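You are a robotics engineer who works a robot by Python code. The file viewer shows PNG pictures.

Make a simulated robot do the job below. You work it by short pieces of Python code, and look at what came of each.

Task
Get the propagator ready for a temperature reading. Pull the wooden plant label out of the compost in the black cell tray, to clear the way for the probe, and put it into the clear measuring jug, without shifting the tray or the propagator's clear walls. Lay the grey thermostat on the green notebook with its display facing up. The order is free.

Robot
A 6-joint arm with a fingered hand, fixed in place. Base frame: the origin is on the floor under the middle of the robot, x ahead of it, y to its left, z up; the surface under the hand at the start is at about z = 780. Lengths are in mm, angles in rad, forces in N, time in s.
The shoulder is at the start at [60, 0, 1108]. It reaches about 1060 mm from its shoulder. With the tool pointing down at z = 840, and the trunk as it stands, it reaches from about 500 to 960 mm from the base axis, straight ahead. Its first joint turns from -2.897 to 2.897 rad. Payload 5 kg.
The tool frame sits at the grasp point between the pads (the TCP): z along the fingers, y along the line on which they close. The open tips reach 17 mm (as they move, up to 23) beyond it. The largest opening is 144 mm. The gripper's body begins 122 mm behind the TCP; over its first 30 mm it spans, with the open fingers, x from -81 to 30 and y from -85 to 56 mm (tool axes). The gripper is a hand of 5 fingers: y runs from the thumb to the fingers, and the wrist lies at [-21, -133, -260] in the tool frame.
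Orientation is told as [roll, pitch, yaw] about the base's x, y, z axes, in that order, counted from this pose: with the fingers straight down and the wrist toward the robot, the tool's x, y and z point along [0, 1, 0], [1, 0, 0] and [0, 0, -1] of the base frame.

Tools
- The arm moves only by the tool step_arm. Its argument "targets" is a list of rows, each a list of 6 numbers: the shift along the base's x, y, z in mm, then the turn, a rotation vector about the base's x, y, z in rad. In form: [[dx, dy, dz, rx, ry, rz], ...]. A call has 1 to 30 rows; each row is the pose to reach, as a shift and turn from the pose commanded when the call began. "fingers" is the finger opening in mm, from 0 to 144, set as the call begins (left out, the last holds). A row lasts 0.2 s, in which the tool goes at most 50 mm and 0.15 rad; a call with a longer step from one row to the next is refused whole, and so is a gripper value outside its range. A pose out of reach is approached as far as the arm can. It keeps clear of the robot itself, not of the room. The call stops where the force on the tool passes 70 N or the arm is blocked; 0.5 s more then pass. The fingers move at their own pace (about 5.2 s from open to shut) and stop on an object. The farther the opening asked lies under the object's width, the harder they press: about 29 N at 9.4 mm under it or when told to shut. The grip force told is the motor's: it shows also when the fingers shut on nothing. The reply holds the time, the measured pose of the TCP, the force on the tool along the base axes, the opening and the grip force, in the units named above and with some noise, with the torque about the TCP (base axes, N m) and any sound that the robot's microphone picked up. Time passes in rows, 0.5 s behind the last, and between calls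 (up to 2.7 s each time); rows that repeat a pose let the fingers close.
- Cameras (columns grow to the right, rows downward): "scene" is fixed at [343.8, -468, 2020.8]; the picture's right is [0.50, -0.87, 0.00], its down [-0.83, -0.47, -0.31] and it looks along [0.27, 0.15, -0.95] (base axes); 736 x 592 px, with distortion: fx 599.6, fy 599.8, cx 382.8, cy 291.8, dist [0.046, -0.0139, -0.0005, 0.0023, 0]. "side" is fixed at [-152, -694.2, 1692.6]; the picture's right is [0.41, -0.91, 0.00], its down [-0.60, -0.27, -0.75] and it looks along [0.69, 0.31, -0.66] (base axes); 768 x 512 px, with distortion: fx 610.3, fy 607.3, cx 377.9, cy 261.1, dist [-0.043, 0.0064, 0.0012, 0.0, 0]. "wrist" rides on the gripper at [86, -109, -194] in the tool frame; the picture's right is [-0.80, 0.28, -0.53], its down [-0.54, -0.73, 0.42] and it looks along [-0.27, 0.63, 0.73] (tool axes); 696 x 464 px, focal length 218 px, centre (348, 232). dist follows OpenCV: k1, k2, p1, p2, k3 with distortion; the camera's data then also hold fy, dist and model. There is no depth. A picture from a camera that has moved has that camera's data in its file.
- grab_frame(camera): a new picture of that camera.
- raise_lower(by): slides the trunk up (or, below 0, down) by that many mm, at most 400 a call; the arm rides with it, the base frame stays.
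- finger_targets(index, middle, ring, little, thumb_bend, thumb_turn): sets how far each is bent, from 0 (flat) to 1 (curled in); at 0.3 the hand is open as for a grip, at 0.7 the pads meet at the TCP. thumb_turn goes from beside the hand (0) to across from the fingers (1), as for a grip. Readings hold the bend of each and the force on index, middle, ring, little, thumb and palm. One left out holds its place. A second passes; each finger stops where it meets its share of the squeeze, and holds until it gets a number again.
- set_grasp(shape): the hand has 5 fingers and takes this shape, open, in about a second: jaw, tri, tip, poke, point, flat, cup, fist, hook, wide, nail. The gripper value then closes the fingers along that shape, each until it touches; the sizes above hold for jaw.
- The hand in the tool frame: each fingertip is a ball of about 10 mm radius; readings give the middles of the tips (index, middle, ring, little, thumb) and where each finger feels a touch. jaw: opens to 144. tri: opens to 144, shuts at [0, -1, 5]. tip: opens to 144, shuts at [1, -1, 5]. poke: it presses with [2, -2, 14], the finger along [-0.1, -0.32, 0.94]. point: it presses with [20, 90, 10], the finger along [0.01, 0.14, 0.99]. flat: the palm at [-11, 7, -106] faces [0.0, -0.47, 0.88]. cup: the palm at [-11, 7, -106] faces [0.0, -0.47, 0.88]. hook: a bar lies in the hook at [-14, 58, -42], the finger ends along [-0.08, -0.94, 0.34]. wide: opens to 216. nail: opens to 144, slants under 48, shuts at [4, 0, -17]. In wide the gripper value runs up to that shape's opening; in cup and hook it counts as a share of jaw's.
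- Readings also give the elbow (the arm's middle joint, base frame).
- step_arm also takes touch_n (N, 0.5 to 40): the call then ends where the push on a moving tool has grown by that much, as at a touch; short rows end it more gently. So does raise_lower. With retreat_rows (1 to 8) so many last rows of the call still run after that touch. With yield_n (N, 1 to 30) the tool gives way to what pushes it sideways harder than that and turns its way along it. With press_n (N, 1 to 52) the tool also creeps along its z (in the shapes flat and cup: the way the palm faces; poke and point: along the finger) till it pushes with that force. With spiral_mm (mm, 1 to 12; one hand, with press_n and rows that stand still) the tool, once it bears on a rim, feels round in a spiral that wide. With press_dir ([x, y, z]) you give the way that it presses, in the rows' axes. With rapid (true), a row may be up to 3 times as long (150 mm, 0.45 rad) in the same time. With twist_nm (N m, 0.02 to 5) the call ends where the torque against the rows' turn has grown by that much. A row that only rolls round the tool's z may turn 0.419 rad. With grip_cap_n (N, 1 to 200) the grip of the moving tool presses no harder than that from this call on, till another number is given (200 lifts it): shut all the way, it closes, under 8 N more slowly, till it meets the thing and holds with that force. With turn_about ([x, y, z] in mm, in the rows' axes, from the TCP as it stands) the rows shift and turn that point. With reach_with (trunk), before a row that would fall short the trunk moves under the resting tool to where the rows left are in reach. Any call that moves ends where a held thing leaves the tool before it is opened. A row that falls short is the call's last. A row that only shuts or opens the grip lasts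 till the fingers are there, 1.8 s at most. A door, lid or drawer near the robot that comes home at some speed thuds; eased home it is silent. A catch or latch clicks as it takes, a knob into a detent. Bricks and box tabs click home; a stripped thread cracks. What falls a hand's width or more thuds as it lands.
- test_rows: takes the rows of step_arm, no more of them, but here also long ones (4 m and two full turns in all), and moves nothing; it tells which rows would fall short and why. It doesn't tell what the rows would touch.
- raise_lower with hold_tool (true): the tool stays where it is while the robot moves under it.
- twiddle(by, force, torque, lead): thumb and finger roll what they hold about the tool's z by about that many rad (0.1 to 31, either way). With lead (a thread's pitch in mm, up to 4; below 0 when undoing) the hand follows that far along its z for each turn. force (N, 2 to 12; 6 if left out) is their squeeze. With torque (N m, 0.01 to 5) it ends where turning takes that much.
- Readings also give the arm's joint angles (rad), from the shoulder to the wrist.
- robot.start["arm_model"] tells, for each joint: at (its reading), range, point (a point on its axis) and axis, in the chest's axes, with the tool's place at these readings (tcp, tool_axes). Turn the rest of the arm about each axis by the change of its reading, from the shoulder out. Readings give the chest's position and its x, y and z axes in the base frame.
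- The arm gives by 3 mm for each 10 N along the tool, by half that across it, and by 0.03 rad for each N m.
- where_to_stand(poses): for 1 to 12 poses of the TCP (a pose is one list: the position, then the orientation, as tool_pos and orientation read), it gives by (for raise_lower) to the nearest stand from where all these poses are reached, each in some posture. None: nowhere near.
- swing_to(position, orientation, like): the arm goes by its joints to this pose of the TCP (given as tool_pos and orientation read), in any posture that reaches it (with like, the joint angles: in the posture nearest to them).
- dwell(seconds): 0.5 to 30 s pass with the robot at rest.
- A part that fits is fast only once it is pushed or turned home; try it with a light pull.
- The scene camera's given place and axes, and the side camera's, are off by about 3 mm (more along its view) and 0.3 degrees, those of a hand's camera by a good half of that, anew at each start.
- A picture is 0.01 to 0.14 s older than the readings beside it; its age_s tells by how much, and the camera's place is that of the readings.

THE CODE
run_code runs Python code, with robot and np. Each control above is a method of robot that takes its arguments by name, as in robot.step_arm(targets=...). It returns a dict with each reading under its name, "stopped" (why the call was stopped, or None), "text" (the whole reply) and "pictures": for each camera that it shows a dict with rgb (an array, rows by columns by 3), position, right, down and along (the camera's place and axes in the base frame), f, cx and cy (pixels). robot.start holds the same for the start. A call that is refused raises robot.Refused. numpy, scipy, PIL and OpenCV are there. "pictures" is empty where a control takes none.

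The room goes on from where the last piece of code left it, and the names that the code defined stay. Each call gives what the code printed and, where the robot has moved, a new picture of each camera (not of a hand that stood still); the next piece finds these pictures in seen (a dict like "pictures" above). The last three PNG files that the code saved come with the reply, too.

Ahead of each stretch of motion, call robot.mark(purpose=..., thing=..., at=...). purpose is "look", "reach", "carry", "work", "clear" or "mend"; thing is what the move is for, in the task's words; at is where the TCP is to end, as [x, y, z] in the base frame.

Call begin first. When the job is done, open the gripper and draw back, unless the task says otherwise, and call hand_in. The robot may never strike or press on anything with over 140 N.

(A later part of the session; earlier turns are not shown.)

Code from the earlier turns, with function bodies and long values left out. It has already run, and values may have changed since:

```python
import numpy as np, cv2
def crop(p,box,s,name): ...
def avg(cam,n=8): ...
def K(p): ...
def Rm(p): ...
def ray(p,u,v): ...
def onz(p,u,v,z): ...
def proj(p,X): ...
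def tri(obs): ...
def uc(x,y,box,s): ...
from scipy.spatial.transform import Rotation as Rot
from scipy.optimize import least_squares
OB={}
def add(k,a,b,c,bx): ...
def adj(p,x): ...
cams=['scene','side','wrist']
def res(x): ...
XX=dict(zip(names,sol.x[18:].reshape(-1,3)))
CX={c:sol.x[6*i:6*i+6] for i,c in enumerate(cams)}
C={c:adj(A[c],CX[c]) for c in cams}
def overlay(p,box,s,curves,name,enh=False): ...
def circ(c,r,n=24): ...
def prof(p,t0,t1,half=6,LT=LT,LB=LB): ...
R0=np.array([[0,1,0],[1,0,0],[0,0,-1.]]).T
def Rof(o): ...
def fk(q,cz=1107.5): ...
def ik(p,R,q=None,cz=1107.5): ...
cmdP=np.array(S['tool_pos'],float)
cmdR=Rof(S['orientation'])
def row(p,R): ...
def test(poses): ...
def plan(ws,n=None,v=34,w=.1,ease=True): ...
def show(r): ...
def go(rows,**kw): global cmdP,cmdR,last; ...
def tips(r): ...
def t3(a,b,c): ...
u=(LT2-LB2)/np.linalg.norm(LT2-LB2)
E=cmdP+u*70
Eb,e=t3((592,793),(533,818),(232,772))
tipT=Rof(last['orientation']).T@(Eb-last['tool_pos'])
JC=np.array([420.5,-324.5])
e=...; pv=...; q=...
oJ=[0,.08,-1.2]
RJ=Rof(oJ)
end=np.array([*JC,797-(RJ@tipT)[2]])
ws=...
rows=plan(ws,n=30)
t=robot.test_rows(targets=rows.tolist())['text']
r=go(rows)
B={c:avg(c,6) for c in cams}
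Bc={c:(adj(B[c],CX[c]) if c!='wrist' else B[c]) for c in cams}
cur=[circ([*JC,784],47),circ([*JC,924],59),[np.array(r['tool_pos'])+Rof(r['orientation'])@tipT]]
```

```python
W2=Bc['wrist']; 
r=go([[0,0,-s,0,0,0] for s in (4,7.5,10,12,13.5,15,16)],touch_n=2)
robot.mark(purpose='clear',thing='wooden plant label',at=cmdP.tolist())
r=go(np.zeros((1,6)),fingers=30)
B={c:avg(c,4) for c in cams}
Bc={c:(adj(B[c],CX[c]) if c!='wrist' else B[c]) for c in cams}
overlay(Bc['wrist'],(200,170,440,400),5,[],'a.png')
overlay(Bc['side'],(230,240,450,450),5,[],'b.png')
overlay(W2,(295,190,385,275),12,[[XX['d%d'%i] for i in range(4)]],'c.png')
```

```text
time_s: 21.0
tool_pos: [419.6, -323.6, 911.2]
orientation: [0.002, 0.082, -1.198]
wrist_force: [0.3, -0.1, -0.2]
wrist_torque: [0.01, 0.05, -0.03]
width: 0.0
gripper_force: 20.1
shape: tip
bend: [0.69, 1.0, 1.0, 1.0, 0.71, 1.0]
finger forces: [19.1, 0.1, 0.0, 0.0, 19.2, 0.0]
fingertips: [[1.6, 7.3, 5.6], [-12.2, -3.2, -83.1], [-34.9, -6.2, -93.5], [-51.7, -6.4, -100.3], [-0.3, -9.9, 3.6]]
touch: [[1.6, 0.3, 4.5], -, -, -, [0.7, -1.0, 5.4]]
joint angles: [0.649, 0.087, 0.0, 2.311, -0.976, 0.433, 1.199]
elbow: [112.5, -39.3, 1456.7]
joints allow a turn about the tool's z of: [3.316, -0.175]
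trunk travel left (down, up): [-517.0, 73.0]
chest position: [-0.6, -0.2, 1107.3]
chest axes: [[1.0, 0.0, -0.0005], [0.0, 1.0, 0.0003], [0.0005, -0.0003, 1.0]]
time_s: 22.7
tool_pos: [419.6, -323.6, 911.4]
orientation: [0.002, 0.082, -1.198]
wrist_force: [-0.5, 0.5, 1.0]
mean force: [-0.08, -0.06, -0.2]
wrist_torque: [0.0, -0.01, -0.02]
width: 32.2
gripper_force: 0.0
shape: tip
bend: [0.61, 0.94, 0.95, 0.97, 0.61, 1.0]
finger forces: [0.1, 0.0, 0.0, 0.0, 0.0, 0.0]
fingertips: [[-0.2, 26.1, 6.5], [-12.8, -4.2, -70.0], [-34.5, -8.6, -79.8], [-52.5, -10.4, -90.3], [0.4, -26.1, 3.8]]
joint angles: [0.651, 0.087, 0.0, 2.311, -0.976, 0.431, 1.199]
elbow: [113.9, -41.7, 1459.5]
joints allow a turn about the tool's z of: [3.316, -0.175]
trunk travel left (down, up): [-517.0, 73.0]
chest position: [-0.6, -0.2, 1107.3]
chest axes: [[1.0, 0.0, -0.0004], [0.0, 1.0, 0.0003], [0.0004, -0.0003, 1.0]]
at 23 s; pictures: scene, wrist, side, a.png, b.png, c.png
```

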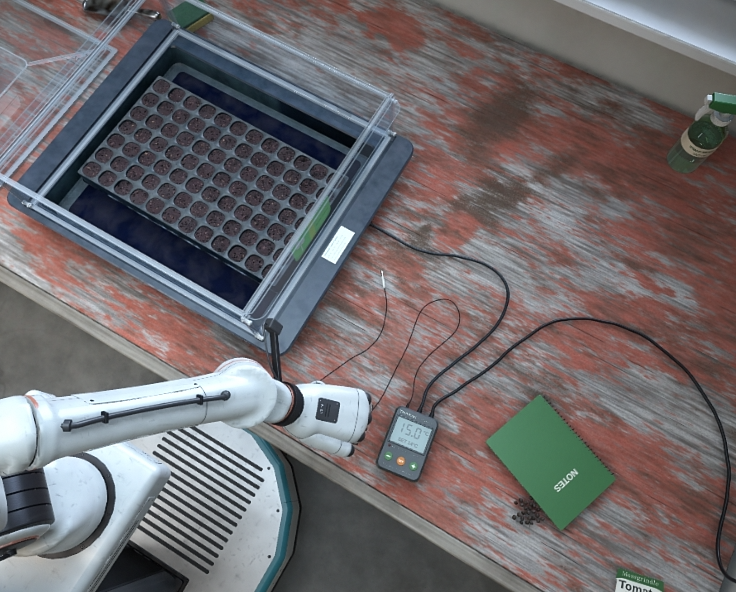

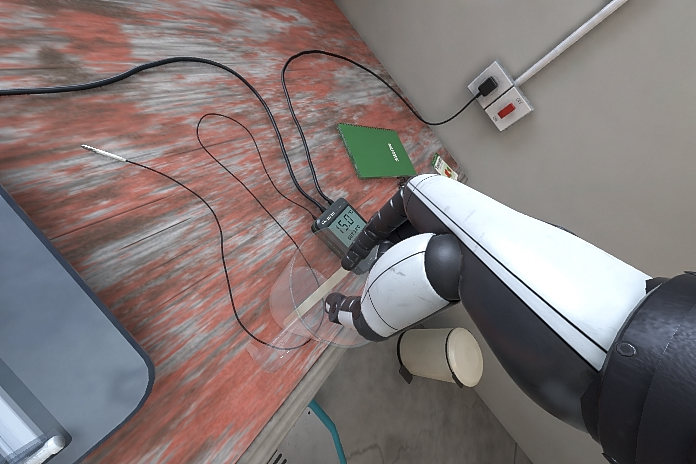

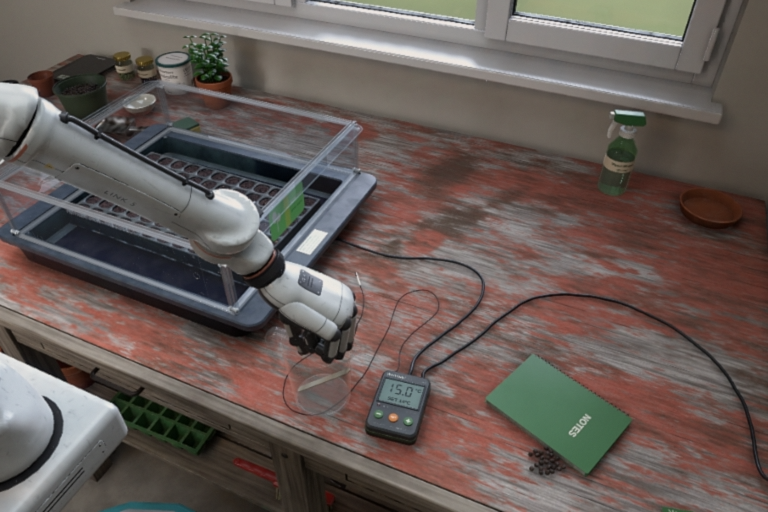

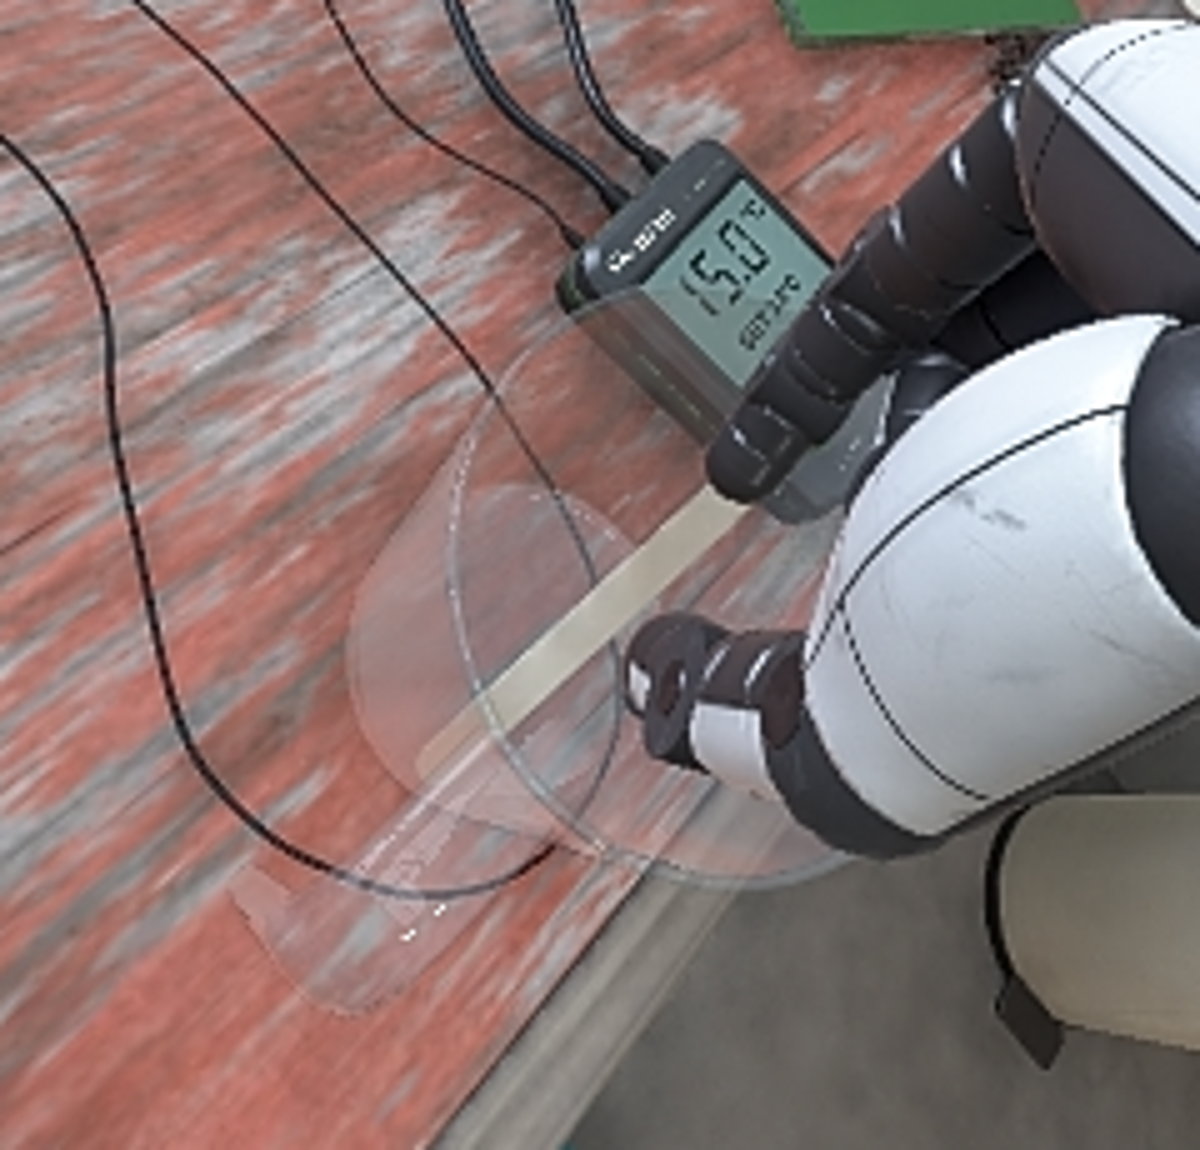

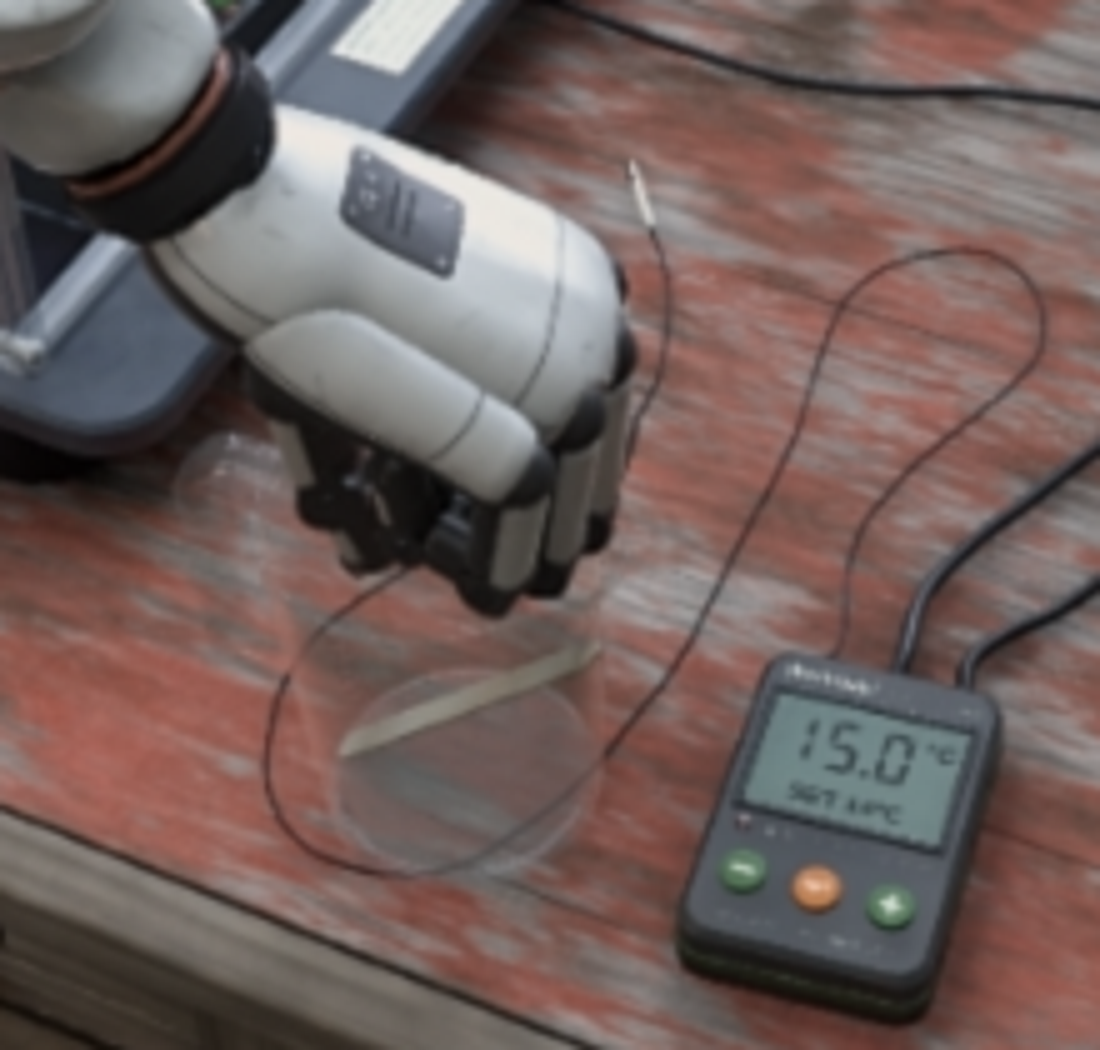

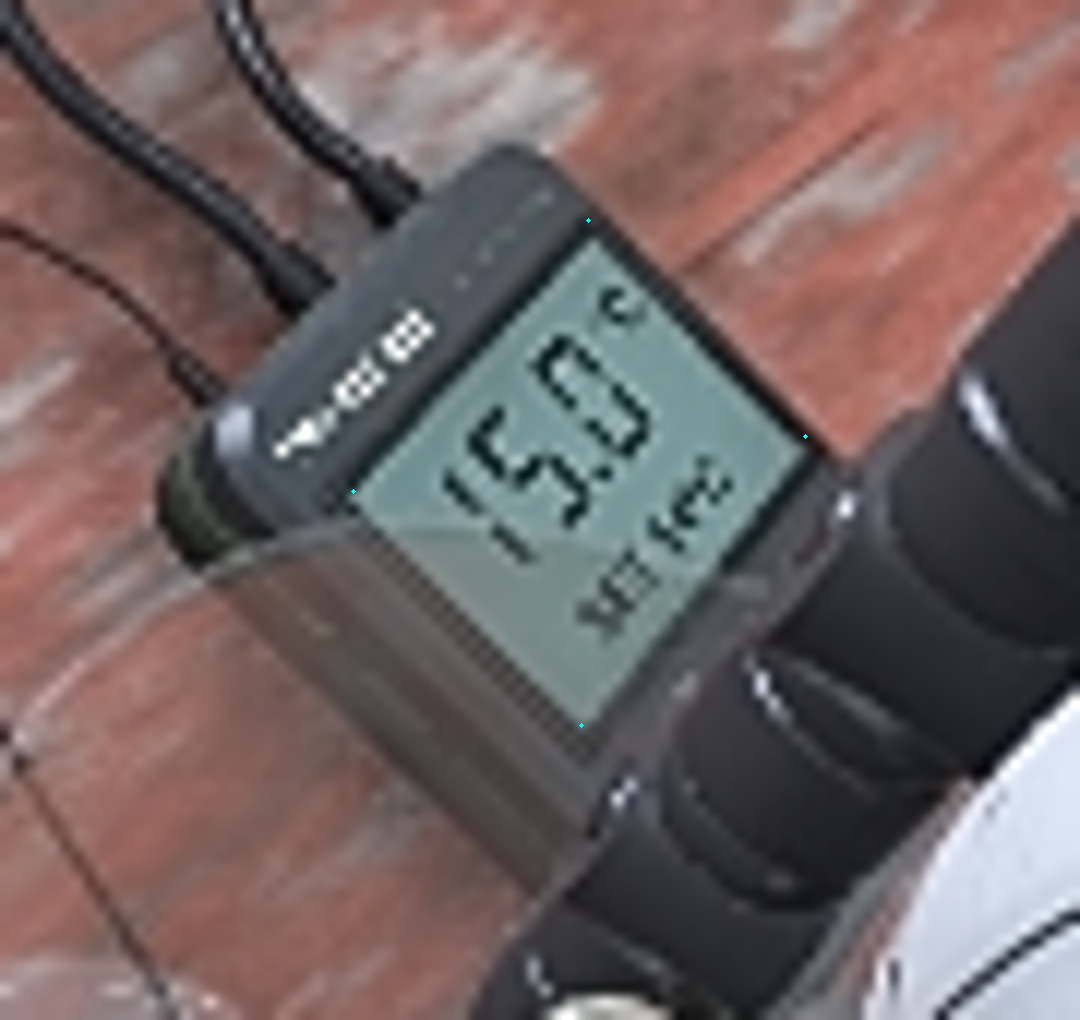

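```python
W3=Bc['wrist']
for k,q in zip(['d0','d1','d2','d3'],[(353,494),(596,234),(808,446),(582,727)]):
    print(k,tri([(C['scene'],*OB[k]['scene']),(C['side'],*OB[k]['side']),(W2,*uc(*q,(295,190),12))]))
# bench height by texture matching
def ortho(p,x0,x1,y0,y1,z,st=1.):
    xs=np.arange(x1,x0,-st);ys=np.arange(y1,y0,-st);Xg,Yg=np.meshgrid(xs,ys,indexing='ij')
    uv=proj(p,np.c_[Xg.ravel(),Yg.ravel(),np.full(Xg.size,z)]).astype(np.float32)
    return cv2.remap(p['f32'].astype(np.float32),uv[:,0].reshape(Xg.shape),uv[:,1].reshape(Xg.shape),cv2.INTER_CUBIC)
def hp(a): g=a[...,1]; return cv2.GaussianBlur(g,(0,0),1)-cv2.GaussianBlur(g,(0,0),5)
for reg in [(520,650,-420,-260),(540,700,-590,-430)]:
    for nm,(pa,pb) in {'sc-W2':(C['scene'],W2),'sd-W2':(C['side'],W2),'sd-W3':(C['side'],W3),'sc-sd':(C['scene'],C['side'])}.items():
        zs=np.arange(765,795,1.)
        cc=[np.corrcoef(hp(ortho(pa,*reg,z,2)).ravel(),hp(ortho(pb,*reg,z,2)).ravel())[0,1] for z in zs]
        print(reg,nm,zs[np.argmax(cc)],round(max(cc),2))
# rim fit
rimW2=[(440,490),(427,570),(437,660),(470,745),(530,825),(620,872),(720,888),(800,862),(860,815)]
rimSd=[(345,212),(265,270),(420,565),(705,330),(570,197)]
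rimSc=[(198,430),(285,590),(497,257),(567,338),(380,622)]
rimW0=[(650,345),(600,420),(585,620),(640,775),(750,873),(850,838)]
ro=[(W2,uc(*q,(200,170),5)) for q in rimW2]+[(C['side'],uc(*q,(250,290),7)) for q in rimSd]+[(C['scene'],uc(*q,(270,340),6)) for q in rimSc]+[(C['wrist'],uc(*q,(310,320),8)) for q in rimW0]
f=lambda x:[np.linalg.norm(onz(p,*uv,x[2])[:2]-x[:2])-x[3] for p,uv in ro]
s=least_squares(f,[420,-325,924,59]); print(s.x,np.round(s.fun,1)); RIM=s.x
for q in [(0,740),(100,645),(200,580),(300,535),(400,525),(500,535),(600,550),(700,570)]: print(onz(W2,*uc(*q,(295,190),12),RIM[2]))
for q,z in [((160,520),785),((540,895),783),((560,165),806),((840,455),806)]: print('th',onz(W2,*uc(*q,(295,190),12),z))
```

```text
d0 (array([ 480.8, -423. ,  810.1]), [[-0.1, 0.1], [0.1, -0.0], [-0.0, -0.1]])
d1 (array([ 491.8, -492.9,  809.2]), [[-0.2, 0.5], [-0.3, 0.2], [-0.3, -0.8]])
d2 (array([ 442.4, -500.2,  809.4]), [[0.0, 0.2], [-0.4, 0.2], [-0.1, -0.5]])
d3 (array([ 432.6, -429.7,  808.7]), [[0.0, 0.0], [-0.0, 0.0], [0.0, -0.1]])
(520, 650, -420, -260) sc-W2 777.0 0.93
(520, 650, -420, -260) sd-W2 779.0 0.87
(520, 650, -420, -260) sd-W3 779.0 0.86
(520, 650, -420, -260) sc-sd 779.0 0.95
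(540, 700, -590, -430) sc-W2 780.0 0.88
(540, 700, -590, -430) sd-W2 781.0 0.85
(540, 700, -590, -430) sd-W3 780.0 0.83
(540, 700, -590, -430) sc-sd 781.0 0.97
[ 420.88 -321.25  924.28   59.54] [-0.3 -0.   0.2  0.5  1.3  0.4  1.2  1.2  1.4 -0.1 -1.   1.1 -1.1 -0.2 -2.8 -2.3 -0.4  0.  -0.9  1.2  1.4 -1.  -2.   0.4  1.9]
[ 477.96 -303.51  924.28]
[ 479.31 -316.29  924.28]
[ 478.6  -328.07  924.28]
[ 476.38 -339.26  924.28]
[ 471.4  -348.63  924.28]
[ 464.66 -356.98  924.28]
[ 457.24 -365.32  924.28]
[ 449.12 -373.62  924.28]
th [ 496.02 -409.62  785.  ]
th [ 414.74 -421.32  783.  ]
th [ 503.22 -498.29  806.  ]
th [ 436.45 -506.98  806.  ]
at 23 s; pictures: none, as the robot has not moved
```

```python
TC=np.array([446.2,-462.6,0]); thy=0.149
def tpose(c,ang,z,s=14,ty=.25,tx=.035):
    a=np.array([np.cos(ang),np.sin(ang),0]);n=np.array([a[1],-a[0],0])
    up=np.array([0,0,1.])+np.tan(ty)*a+np.tan(tx)*n; z_=-up/np.linalg.norm(up)
    y=n.copy(); y[2]=-(n@z_)/z_[2]; y/=np.linalg.norm(y)
    R=np.c_[np.cross(y,z_),y,z_]
    p=np.array([c[0],c[1],z])+s*a
    return p,R,Rot.from_matrix(R@R0.T).as_euler('xyz')
pG,RGr,oG=tpose(TC,thy,805); print(pG,oG)
qG,e=ik(pG,RGr,last['joint angles']); print(qG,e)
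NB=np.mean([XX['nb%d'%i] for i in range(4)],0)
a=np.array([np.cos(thy),np.sin(thy),0]);n=np.array([a[1],-a[0],0])
pre=pG-RGr[:,2]*125+n*20
base=[[*(cmdP+[0,0,55]),*oJ],[*pre,*oG],[*pG,*oG],[*(pG+n*40+[0,0,50]),*oG]]
for ang in [.149,.4,.6,.8,.9,1.0,1.1,1.2]:
    p,R,o=tpose(NB,ang,816); q=qG
    mn=9
    for t in np.linspace(0,1,11):
        pp,RR,_=tpose(TC+(NB-TC)*t,thy+(ang-thy)*t**1.5,860); q,e=ik(pp,RR,q); mn=min(mn,q[5])
    q,e=ik(p,R,q)
    print(ang,p,o,q,round(e,1),round(mn,2),test(base+[[*(p+[0,0,45]),*o],[*p,*o]]).split('\n')[0])
```

```text
[ 460.04 -460.52  805.  ] [-0.25  0.04 -1.42]
[ 0.66  0.67  0.    1.79 -1.29  0.76  1.36] 5.133253529674271e-13
0.149 [ 571.84 -719.    816.  ] [-0.25  0.04 -1.42] [ 0.83  1.5   0.    0.21 -0.92  1.21  0.37] 21.6 0.82 would fall short: row 5, 6 (row 5: the arm is stretched; short by 32.0 mm and 0.0 rad; no clear posture reaches the last pose from here; it does with the tool turned by [-0.297, -0.419, 0.087] rad about the base axes; with reach_with the robot looks for a place from which the rows are in reach)
0.4 [ 570.89 -715.62  816.  ] [-0.25  0.04 -1.17] [ 0.86  1.5   0.    0.21 -0.76  1.1   0.11] 2.1 0.82 would fall short: row 5, 6 (row 5: the arm is stretched; short by 5.0 mm and 0.0 rad; no clear posture reaches the last pose from here; it does with the tool turned by [-0.087, -0.244, 0.035] rad about the base axes; with reach_with the robot looks for a place from which the rows are in reach)
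0.6 [ 569.55 -713.17  816.  ] [-0.25  0.04 -0.97] [ 0.89  1.3   0.    0.58 -0.6   0.8   0.02] 0.0 0.75 every row is in reach
0.8 [ 567.75 -711.03  816.  ] [-0.25  0.04 -0.77] [ 0.92  1.23  0.    0.71 -0.37  0.66 -0.27] 0.0 0.63 every row is in reach
0.9 [ 566.7  -710.11  816.  ] [-0.25  0.03 -0.67] [ 0.94  1.21  0.    0.74 -0.23  0.62 -0.47] 0.0 0.58 every row is in reach
1.0 [ 565.56 -709.29  816.  ] [-0.25  0.04 -0.57] [ 0.96  1.21  0.    0.75 -0.09  0.62 -0.68] 0.0 0.54 every row is in reach
1.1 [ 564.35 -708.6   816.  ] [-0.25  0.04 -0.47] [ 0.98  1.21  0.    0.75  0.04  0.63 -0.9 ] 0.0 0.5 every row is in reach
1.2 [ 563.07 -708.02  816.  ] [-0.25  0.04 -0.37] [ 1.    1.22  0.    0.73  0.15  0.68 -1.1 ] 0.0 0.46 every row is in reach
at 23 s; pictures: scene, wrist, side
```

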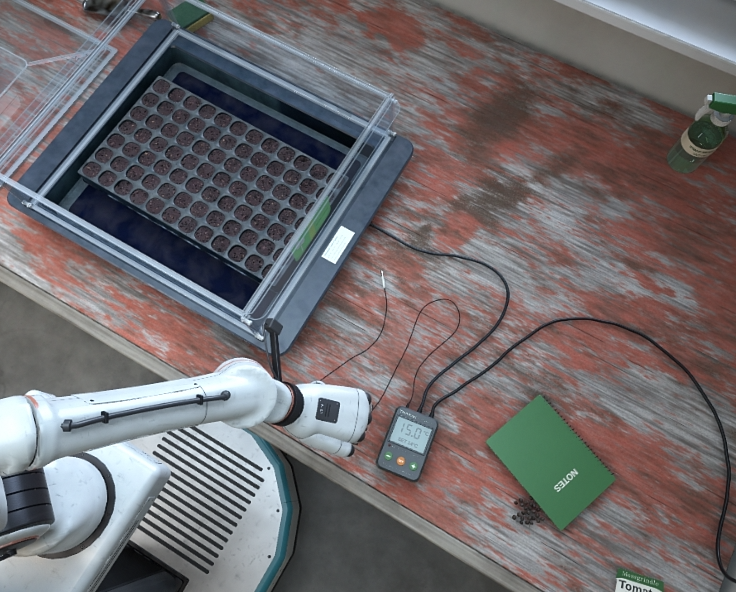

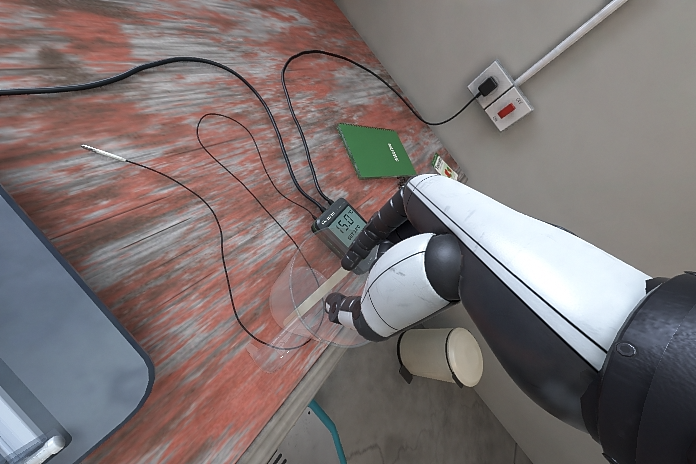

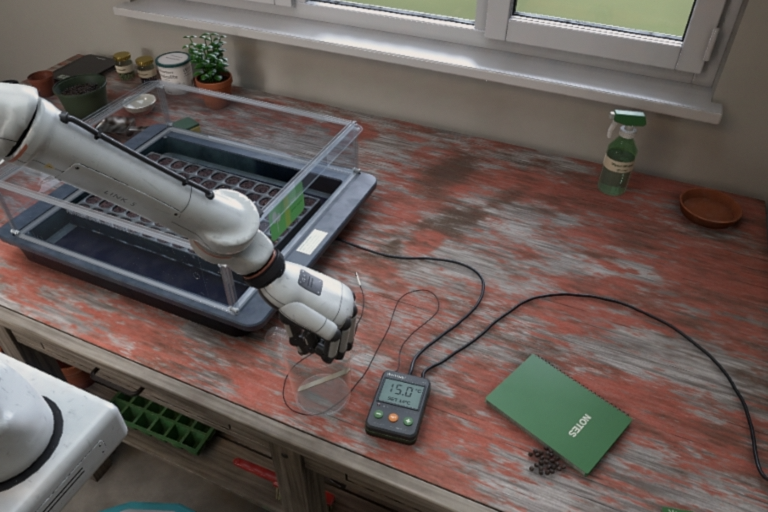

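```python
pre=pG-RGr[:,2]*140+n*22; print(pre)
rows=plan([[422,-329,958,-.02,.08,-1.22],[455,-400,975,-.14,.06,-1.33],[*pre,*oG]],n=13)
print((rows[:,:3]+cmdP).round(0))
t=robot.test_rows(targets=rows.tolist())['text']; print(t); assert t.startswith('every row')
robot.mark(purpose='reach',thing='grey thermostat',at=pG.tolist())
r=go(rows)
r=robot.set_grasp(shape='tri'); last=r; print(r['text'])
B={c:avg(c,4) for c in cams}
Bc={c:(adj(B[c],CX[c]) if c!='wrist' else B[c]) for c in cams}
T=tips(r)
overlay(Bc['wrist'],(200,200,480,464),4,[circ(RIM[:3],RIM[3]),T],'a.png')
overlay(Bc['side'],(260,220,500,450),5,[circ(RIM[:3],RIM[3]),T],'b.png')
```

```text
[ 498.25 -481.83  940.57]
[[ 421. -325.  916.]
 [ 421. -325.  931.]
 [ 421. -327.  951.]
 [ 423. -332.  961.]
 [ 431. -349.  968.]
 [ 442. -373.  973.]
 [ 453. -397.  975.]
 [ 463. -416.  974.]
 [ 473. -434.  969.]
 [ 482. -453.  960.]
 [ 491. -469.  951.]
 [ 496. -478.  943.]
 [ 498. -482.  941.]]
every row is in reach
fingertips at the last pose, as now bent (base frame): [[501.0, -507.0, 934.0], [503.0, -479.0, 1012.0], [483.0, -478.0, 1027.0], [469.0, -479.0, 1041.0], [493.0, -456.0, 938.0]]
time_s: 25.8
tool_pos: [500.0, -483.5, 939.0]
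orientation: [-0.247, 0.038, -1.422]
wrist_force: [0.3, -0.4, -0.4]
wrist_torque: [0.03, -0.01, 0.0]
width: 33.2
gripper_force: 0.0
shape: tip
bend: [0.62, 0.93, 0.95, 0.96, 0.61, 1.0]
finger forces: [0.0, 0.0, 0.1, 0.0, 0.0, 0.0]
fingertips: [[5.4, 23.2, 5.7], [-16.0, -5.3, -67.3], [-35.0, -10.5, -77.7], [-51.2, -12.2, -88.4], [0.4, -26.1, 3.8]]
joint angles: [0.653, 0.541, 0.0, 1.599, -1.063, 0.991, 0.916]
elbow: [229.0, -131.9, 1389.3]
joints allow a turn about the tool's z of: [1.396, -2.443]
trunk travel left (down, up): [-517.0, 73.0]
chest position: [-0.1, -0.7, 1107.3]
chest axes: [[1.0, 0.0, -0.0009], [0.0, 1.0, 0.0008], [0.0009, -0.0008, 1.0]]
time_s: 26.7
tool_pos: [500.5, -483.5, 938.8]
orientation: [-0.245, 0.038, -1.422]
wrist_force: [0.6, 0.3, 0.0]
wrist_torque: [0.01, 0.03, 0.01]
width: 132.8
gripper_force: 0.1
shape: tri
bend: [0.31, 0.35, 0.95, 0.96, 0.34, 0.98]
finger forces: [0.0, 0.0, 0.0, 0.0, 0.0, 0.0]
fingertips: [[16.4, 79.1, 6.5], [-20.1, 73.8, 5.2], [-35.0, -10.5, -77.7], [-51.2, -12.2, -88.4], [0.6, -81.1, 3.0]]
joint angles: [0.653, 0.539, 0.0, 1.599, -1.065, 0.99, 0.92]
elbow: [229.0, -131.9, 1389.3]
trunk travel left (down, up): [-517.0, 73.0]
chest position: [1.0, -0.3, 1108.3]
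chest axes: [[1.0, 0.0, -0.001], [0.0, 1.0, 0.0008], [0.001, -0.0008, 1.0]]
at 29 s; pictures: scene, wrist, side, a.png, b.png
```

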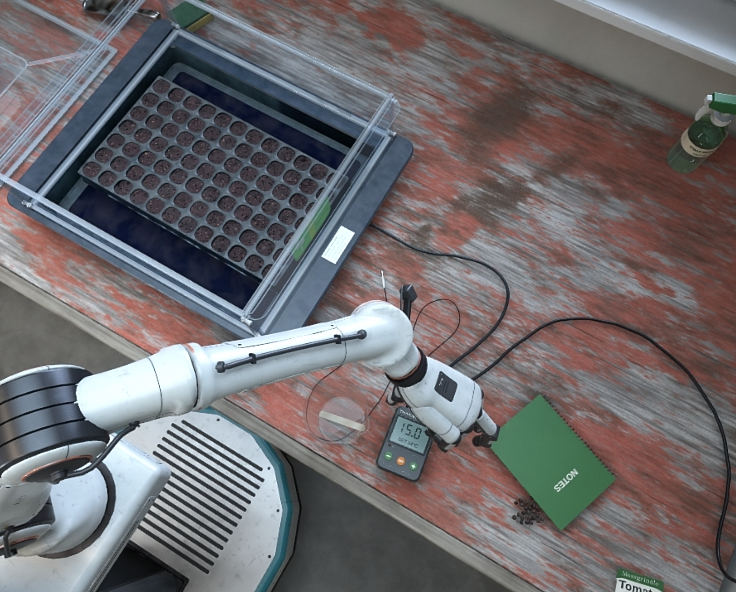

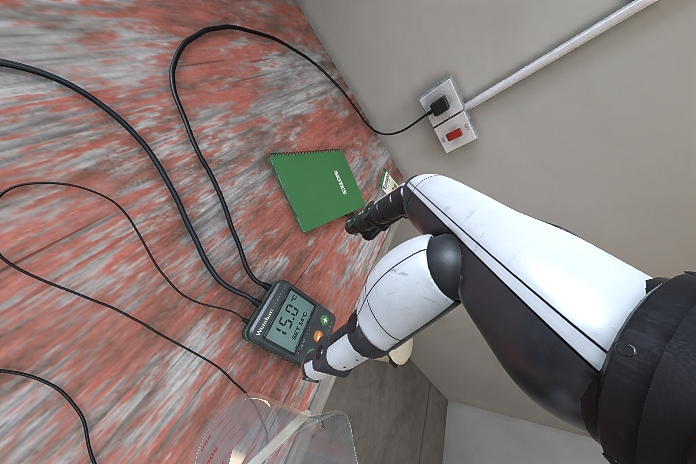

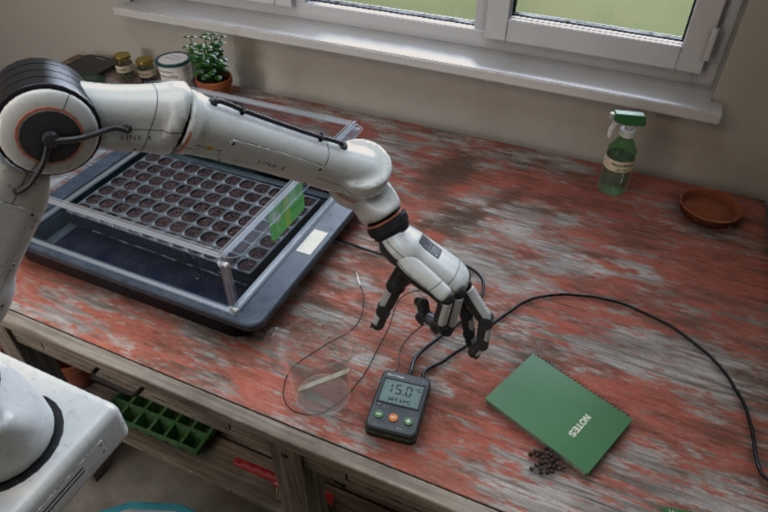

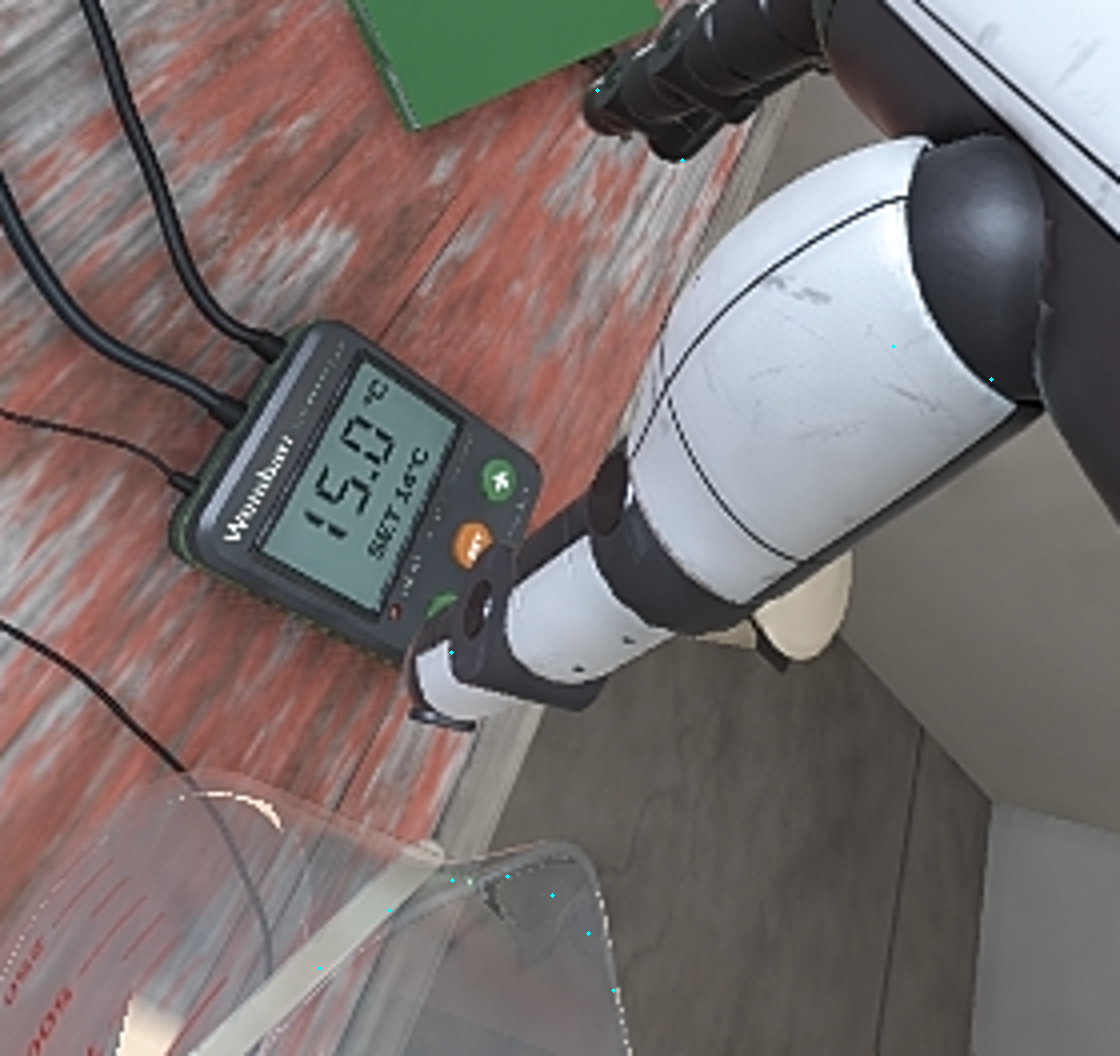

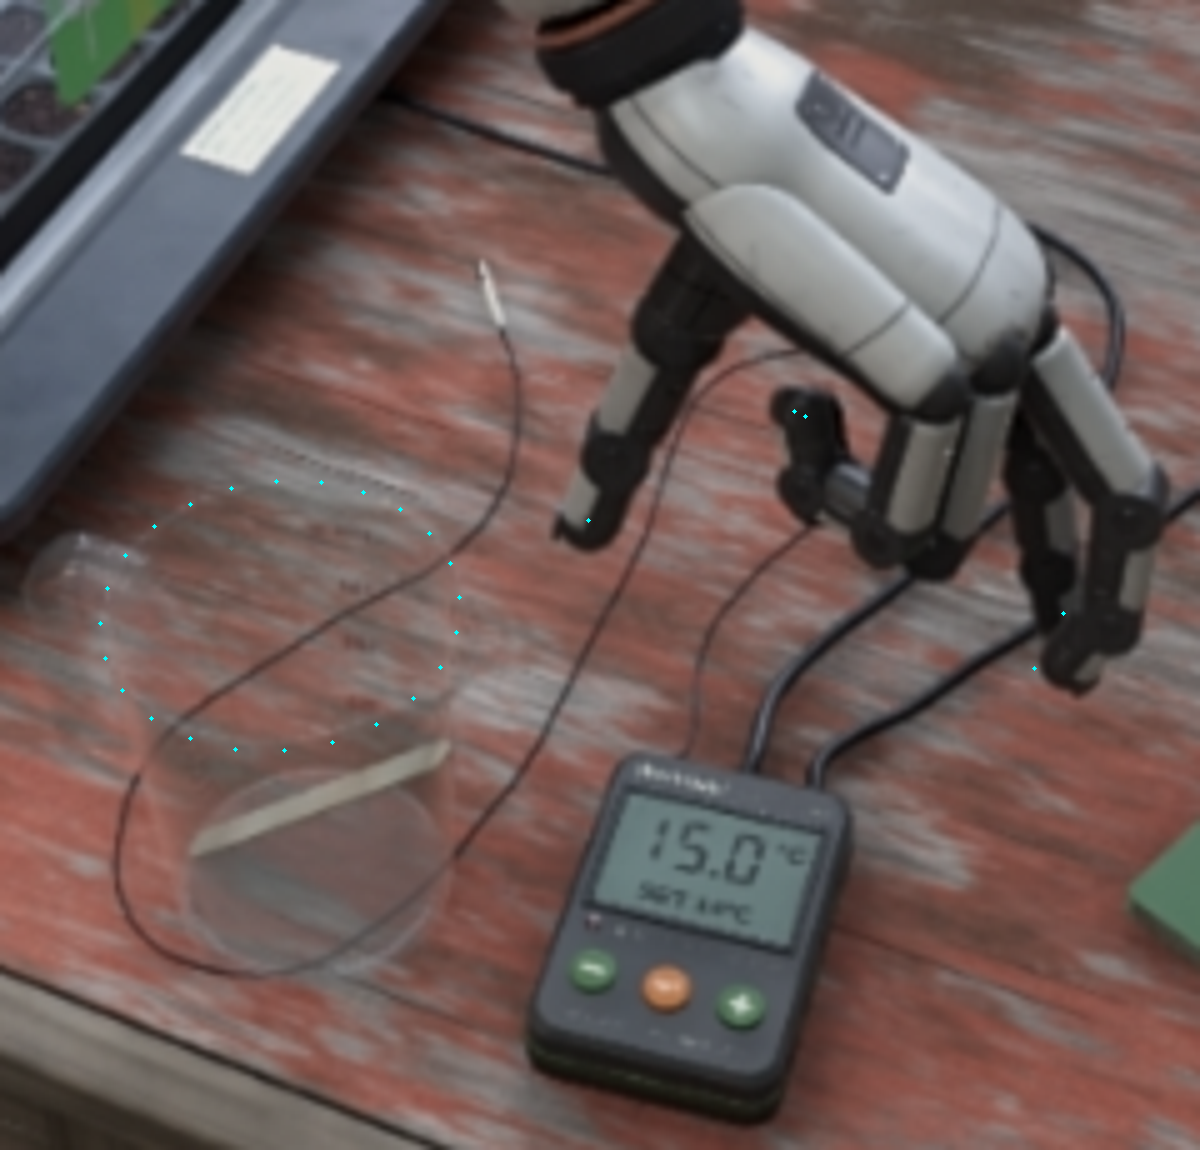

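```python
W4=Bc['wrist']; Rn=Rof(last['orientation']); Pn=np.array(last['tool_pos'])
def tt(sd_,w_): 
    X,e=tri([(Bc['side'],*uc(*sd_,(260,220),5)),(W4,*uc(*w_,(200,200),4))]); return (Rn.T@(X-Pn)).round(1),e
print('mcp',tt((680,325),(680,545)),'ip',tt((615,455),(520,628)),'tip',tt((588,520),(452,660)))
X=tri([(Bc['side'],*uc(680,325,(260,220),5)),(W4,*uc(680,545,(200,200),4))])[0]
for q in [(633,325),(725,335)]:
    o,d=ray(Bc['side'],*uc(*q,(260,220),5)); print('r',np.linalg.norm(np.cross(X-o,d)))
for k,q in zip(['d0','d1','d2','d3','btn2'],[(260,546),(362,358),(457,424),(377,612),(498,480)]):
    print(k,tri([(C['scene'],*OB[k]['scene']),(C['side'],*OB[k]['side']),(W4,*uc(*q,(200,200),4))]),onz(W4,*uc(*q,(200,200),4),809.3))
rim=np.array([onz(W4,*uc(*q,(200,200),4),RIM[2]) for q in [(265,1030),(370,925),(440,872),(500,853),(560,842),(590,860),(605,930)]]); print(rim)
rimall=np.r_[circ(RIM[:3],RIM[3]+1.5,90),rim]
# thumb as spheres in the tool frame, about 110 mm open
th=[([0,-66,7],12),([0,-70,-25],14),([0,-68,-65],18),([3,-64,-100],23),([3,-61,-135],25)]
def clear(p,R):
    m=1e9
    for (c0,r0),(c1,r1) in zip(th[:-1],th[1:]):
        for t in np.linspace(0,1,8):
            c=p+R@(np.array(c0)*(1-t)+np.array(c1)*t); m=min(m,np.linalg.norm(rimall-c,axis=1).min()-(r0*(1-t)+r1*t))
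    return round(m,1)
for s_,ty,tx in [(14,0,0),(14,.15,.035),(14,.2,.035),(10,.2,.035),(14,.25,.035),(8,.25,.035),(14,.2,.02),(14,.22,.03)]:
    p,R,o=tpose(TC,thy,806,s_,ty,tx)
    print(s_,ty,tx,clear(p,R),[round((p+R@v)[2],1) for v in ([15,54,9],[-18,54,8],[0,-55,7])],[round((p+R@v-TC)@a,1) for v in ([15,54,9],[-18,54,8],[0,-55,7])])
```

```text
mcp (array([  4.7, -63.1, -75.7]), [[-2.0, 0.1], [0.6, -5.7]]) ip (array([  0.8, -75.8, -24.5]), [[-0.5, -0.1], [0.2, -1.3]]) tip (array([ -0. , -81.8,   2.8]), [[-0.4, -0.1], [0.2, -1.0]])
r 11.960227066293813
r 18.07330320881424
d0 (array([ 481.2, -422.5,  809.1]), [[-0.2, -0.1], [-0.1, 0.1], [0.2, -0.5]]) [ 481.19 -421.8   809.3 ]
d1 (array([ 491.9, -492.2,  809.5]), [[-0.5, 0.3], [-0.6, -0.1], [0.1, -1.4]]) [ 490.58 -490.63  809.3 ]
d2 (array([ 442.1, -499.5,  809.9]), [[-0.4, 0.2], [-0.9, 0.0], [0.2, -1.6]]) [ 440.57 -497.66  809.3 ]
d3 (array([ 431.6, -429.3,  810.7]), [[-0.4, 0.3], [-0.5, -0.3], [0.1, -1.5]]) [ 429.69 -428.14  809.3 ]
btn2 (array([ 412.7, -493.3,  811.5]), [[-0.4, 0.0], [-0.5, 0.0], [0.2, -1.2]]) [ 410.49 -492.59  809.3 ]
[[ 477.36 -340.68  924.28]
 [ 465.73 -359.9   924.28]
 [ 454.62 -372.8   924.28]
 [ 440.77 -381.48  924.28]
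 [ 424.36 -389.91  924.28]
 [ 412.79 -390.65  924.28]
 [ 400.17 -381.19  924.28]]
14 0 0 -2.7 [np.float64(797.0), np.float64(798.0), np.float64(799.0)] [np.float64(29.0), np.float64(-4.0), np.float64(14.0)]
14 0.15 0.035 7.7 [np.float64(793.0), np.float64(798.9), np.float64(801.0)] [np.float64(27.5), np.float64(-5.0), np.float64(13.0)]
14 0.2 0.035 10.4 [np.float64(792.3), np.float64(799.8), np.float64(801.1)] [np.float64(26.9), np.float64(-5.2), np.float64(12.6)]
10 0.2 0.035 8.5 [np.float64(792.3), np.float64(799.8), np.float64(801.1)] [np.float64(22.9), np.float64(-9.2), np.float64(8.6)]
14 0.25 0.035 13.6 [np.float64(791.7), np.float64(800.8), np.float64(801.1)] [np.float64(26.3), np.float64(-5.4), np.float64(12.3)]
8 0.25 0.035 10.3 [np.float64(791.7), np.float64(800.8), np.float64(801.1)] [np.float64(20.3), np.float64(-11.4), np.float64(6.3)]
14 0.2 0.02 9.1 [np.float64(793.1), np.float64(800.7), np.float64(800.2)] [np.float64(26.9), np.float64(-5.2), np.float64(12.6)]
14 0.22 0.03 11.3 [np.float64(792.3), np.float64(800.5), np.float64(800.8)] [np.float64(26.7), np.float64(-5.3), np.float64(12.5)]
at 29 s; pictures: none, as the robot has not moved
```

```python
TC=np.array([445.8,-462.2,0]); GP=dict(s=14,ty=.22,tx=.03)
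pG,RGr,oG=tpose(TC,thy,807,**GP)
rows=plan([[*(pG-RGr[:,2]*40+n*2),*oG],[*pG,*oG]],n=11)
print([clear(cmdP+rw[:3],Rot.from_rotvec(rw[3:]).as_matrix()@cmdR) for rw in rows])
robot.mark(purpose='reach',thing='grey thermostat',at=pG.tolist())
r=go(rows,fingers=110)
T=tips(r); print(T, (T-TC)@a,(T-TC)@n)
B={c:avg(c,4) for c in cams}
Bc={c:(adj(B[c],CX[c]) if c!='wrist' else B[c]) for c in cams}
overlay(Bc['wrist'],(240,200,520,464),4,[circ(RIM[:3],RIM[3]),T],'a.png')
overlay(Bc['side'],(260,260,480,460),5,[circ(RIM[:3],RIM[3]),T],'b.png')
```

```text
[np.float64(41.3), np.float64(36.3), np.float64(29.4), np.float64(23.0), np.float64(18.7), np.float64(15.1), np.float64(12.6), np.float64(11.3), np.float64(10.6), np.float64(10.5), np.float64(10.6)]
time_s: 32.6
tool_pos: [461.2, -458.1, 807.7]
orientation: [-0.22, 0.026, -1.418]
wrist_force: [0.0, 0.0, 0.6]
wrist_torque: [-0.01, 0.02, 0.01]
width: 112.2
gripper_force: 0.1
shape: tri
bend: [0.39, 0.39, 0.95, 0.96, 0.39, 0.99]
finger forces: [0.0, 0.0, 0.0, 0.0, 0.0, 0.0]
fingertips: [[12.0, 65.9, 5.8], [-12.6, 65.4, 6.3], [-35.4, -10.3, -79.2], [-51.2, -12.2, -88.4], [0.2, -66.4, 5.0]]
joint angles: [0.665, 0.644, 0.0, 1.826, -1.302, 0.724, 1.412]
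elbow: [249.7, -152.1, 1365.8]
joints allow a turn about the tool's z of: [2.094, -0.524]
trunk travel left (down, up): [-517.0, 73.0]
chest position: [0.9, -0.2, 1108.3]
chest axes: [[1.0, 0.0, -0.0009], [0.0, 1.0, 0.0007], [0.0009, -0.0007, 1.0]]
[[ 481.52 -521.41  797.71]
 [ 457.63 -524.71  802.6 ]
 [ 442.91 -452.74  892.96]
 [ 429.41 -453.22  905.43]
 [ 450.19 -392.51  804.5 ]] [ 26.53   2.41  -1.46 -14.87  14.69] [ 63.85  63.57  -9.79 -11.31 -68.27]
at 33 s; pictures: scene, wrist, side, a.png, b.png
```

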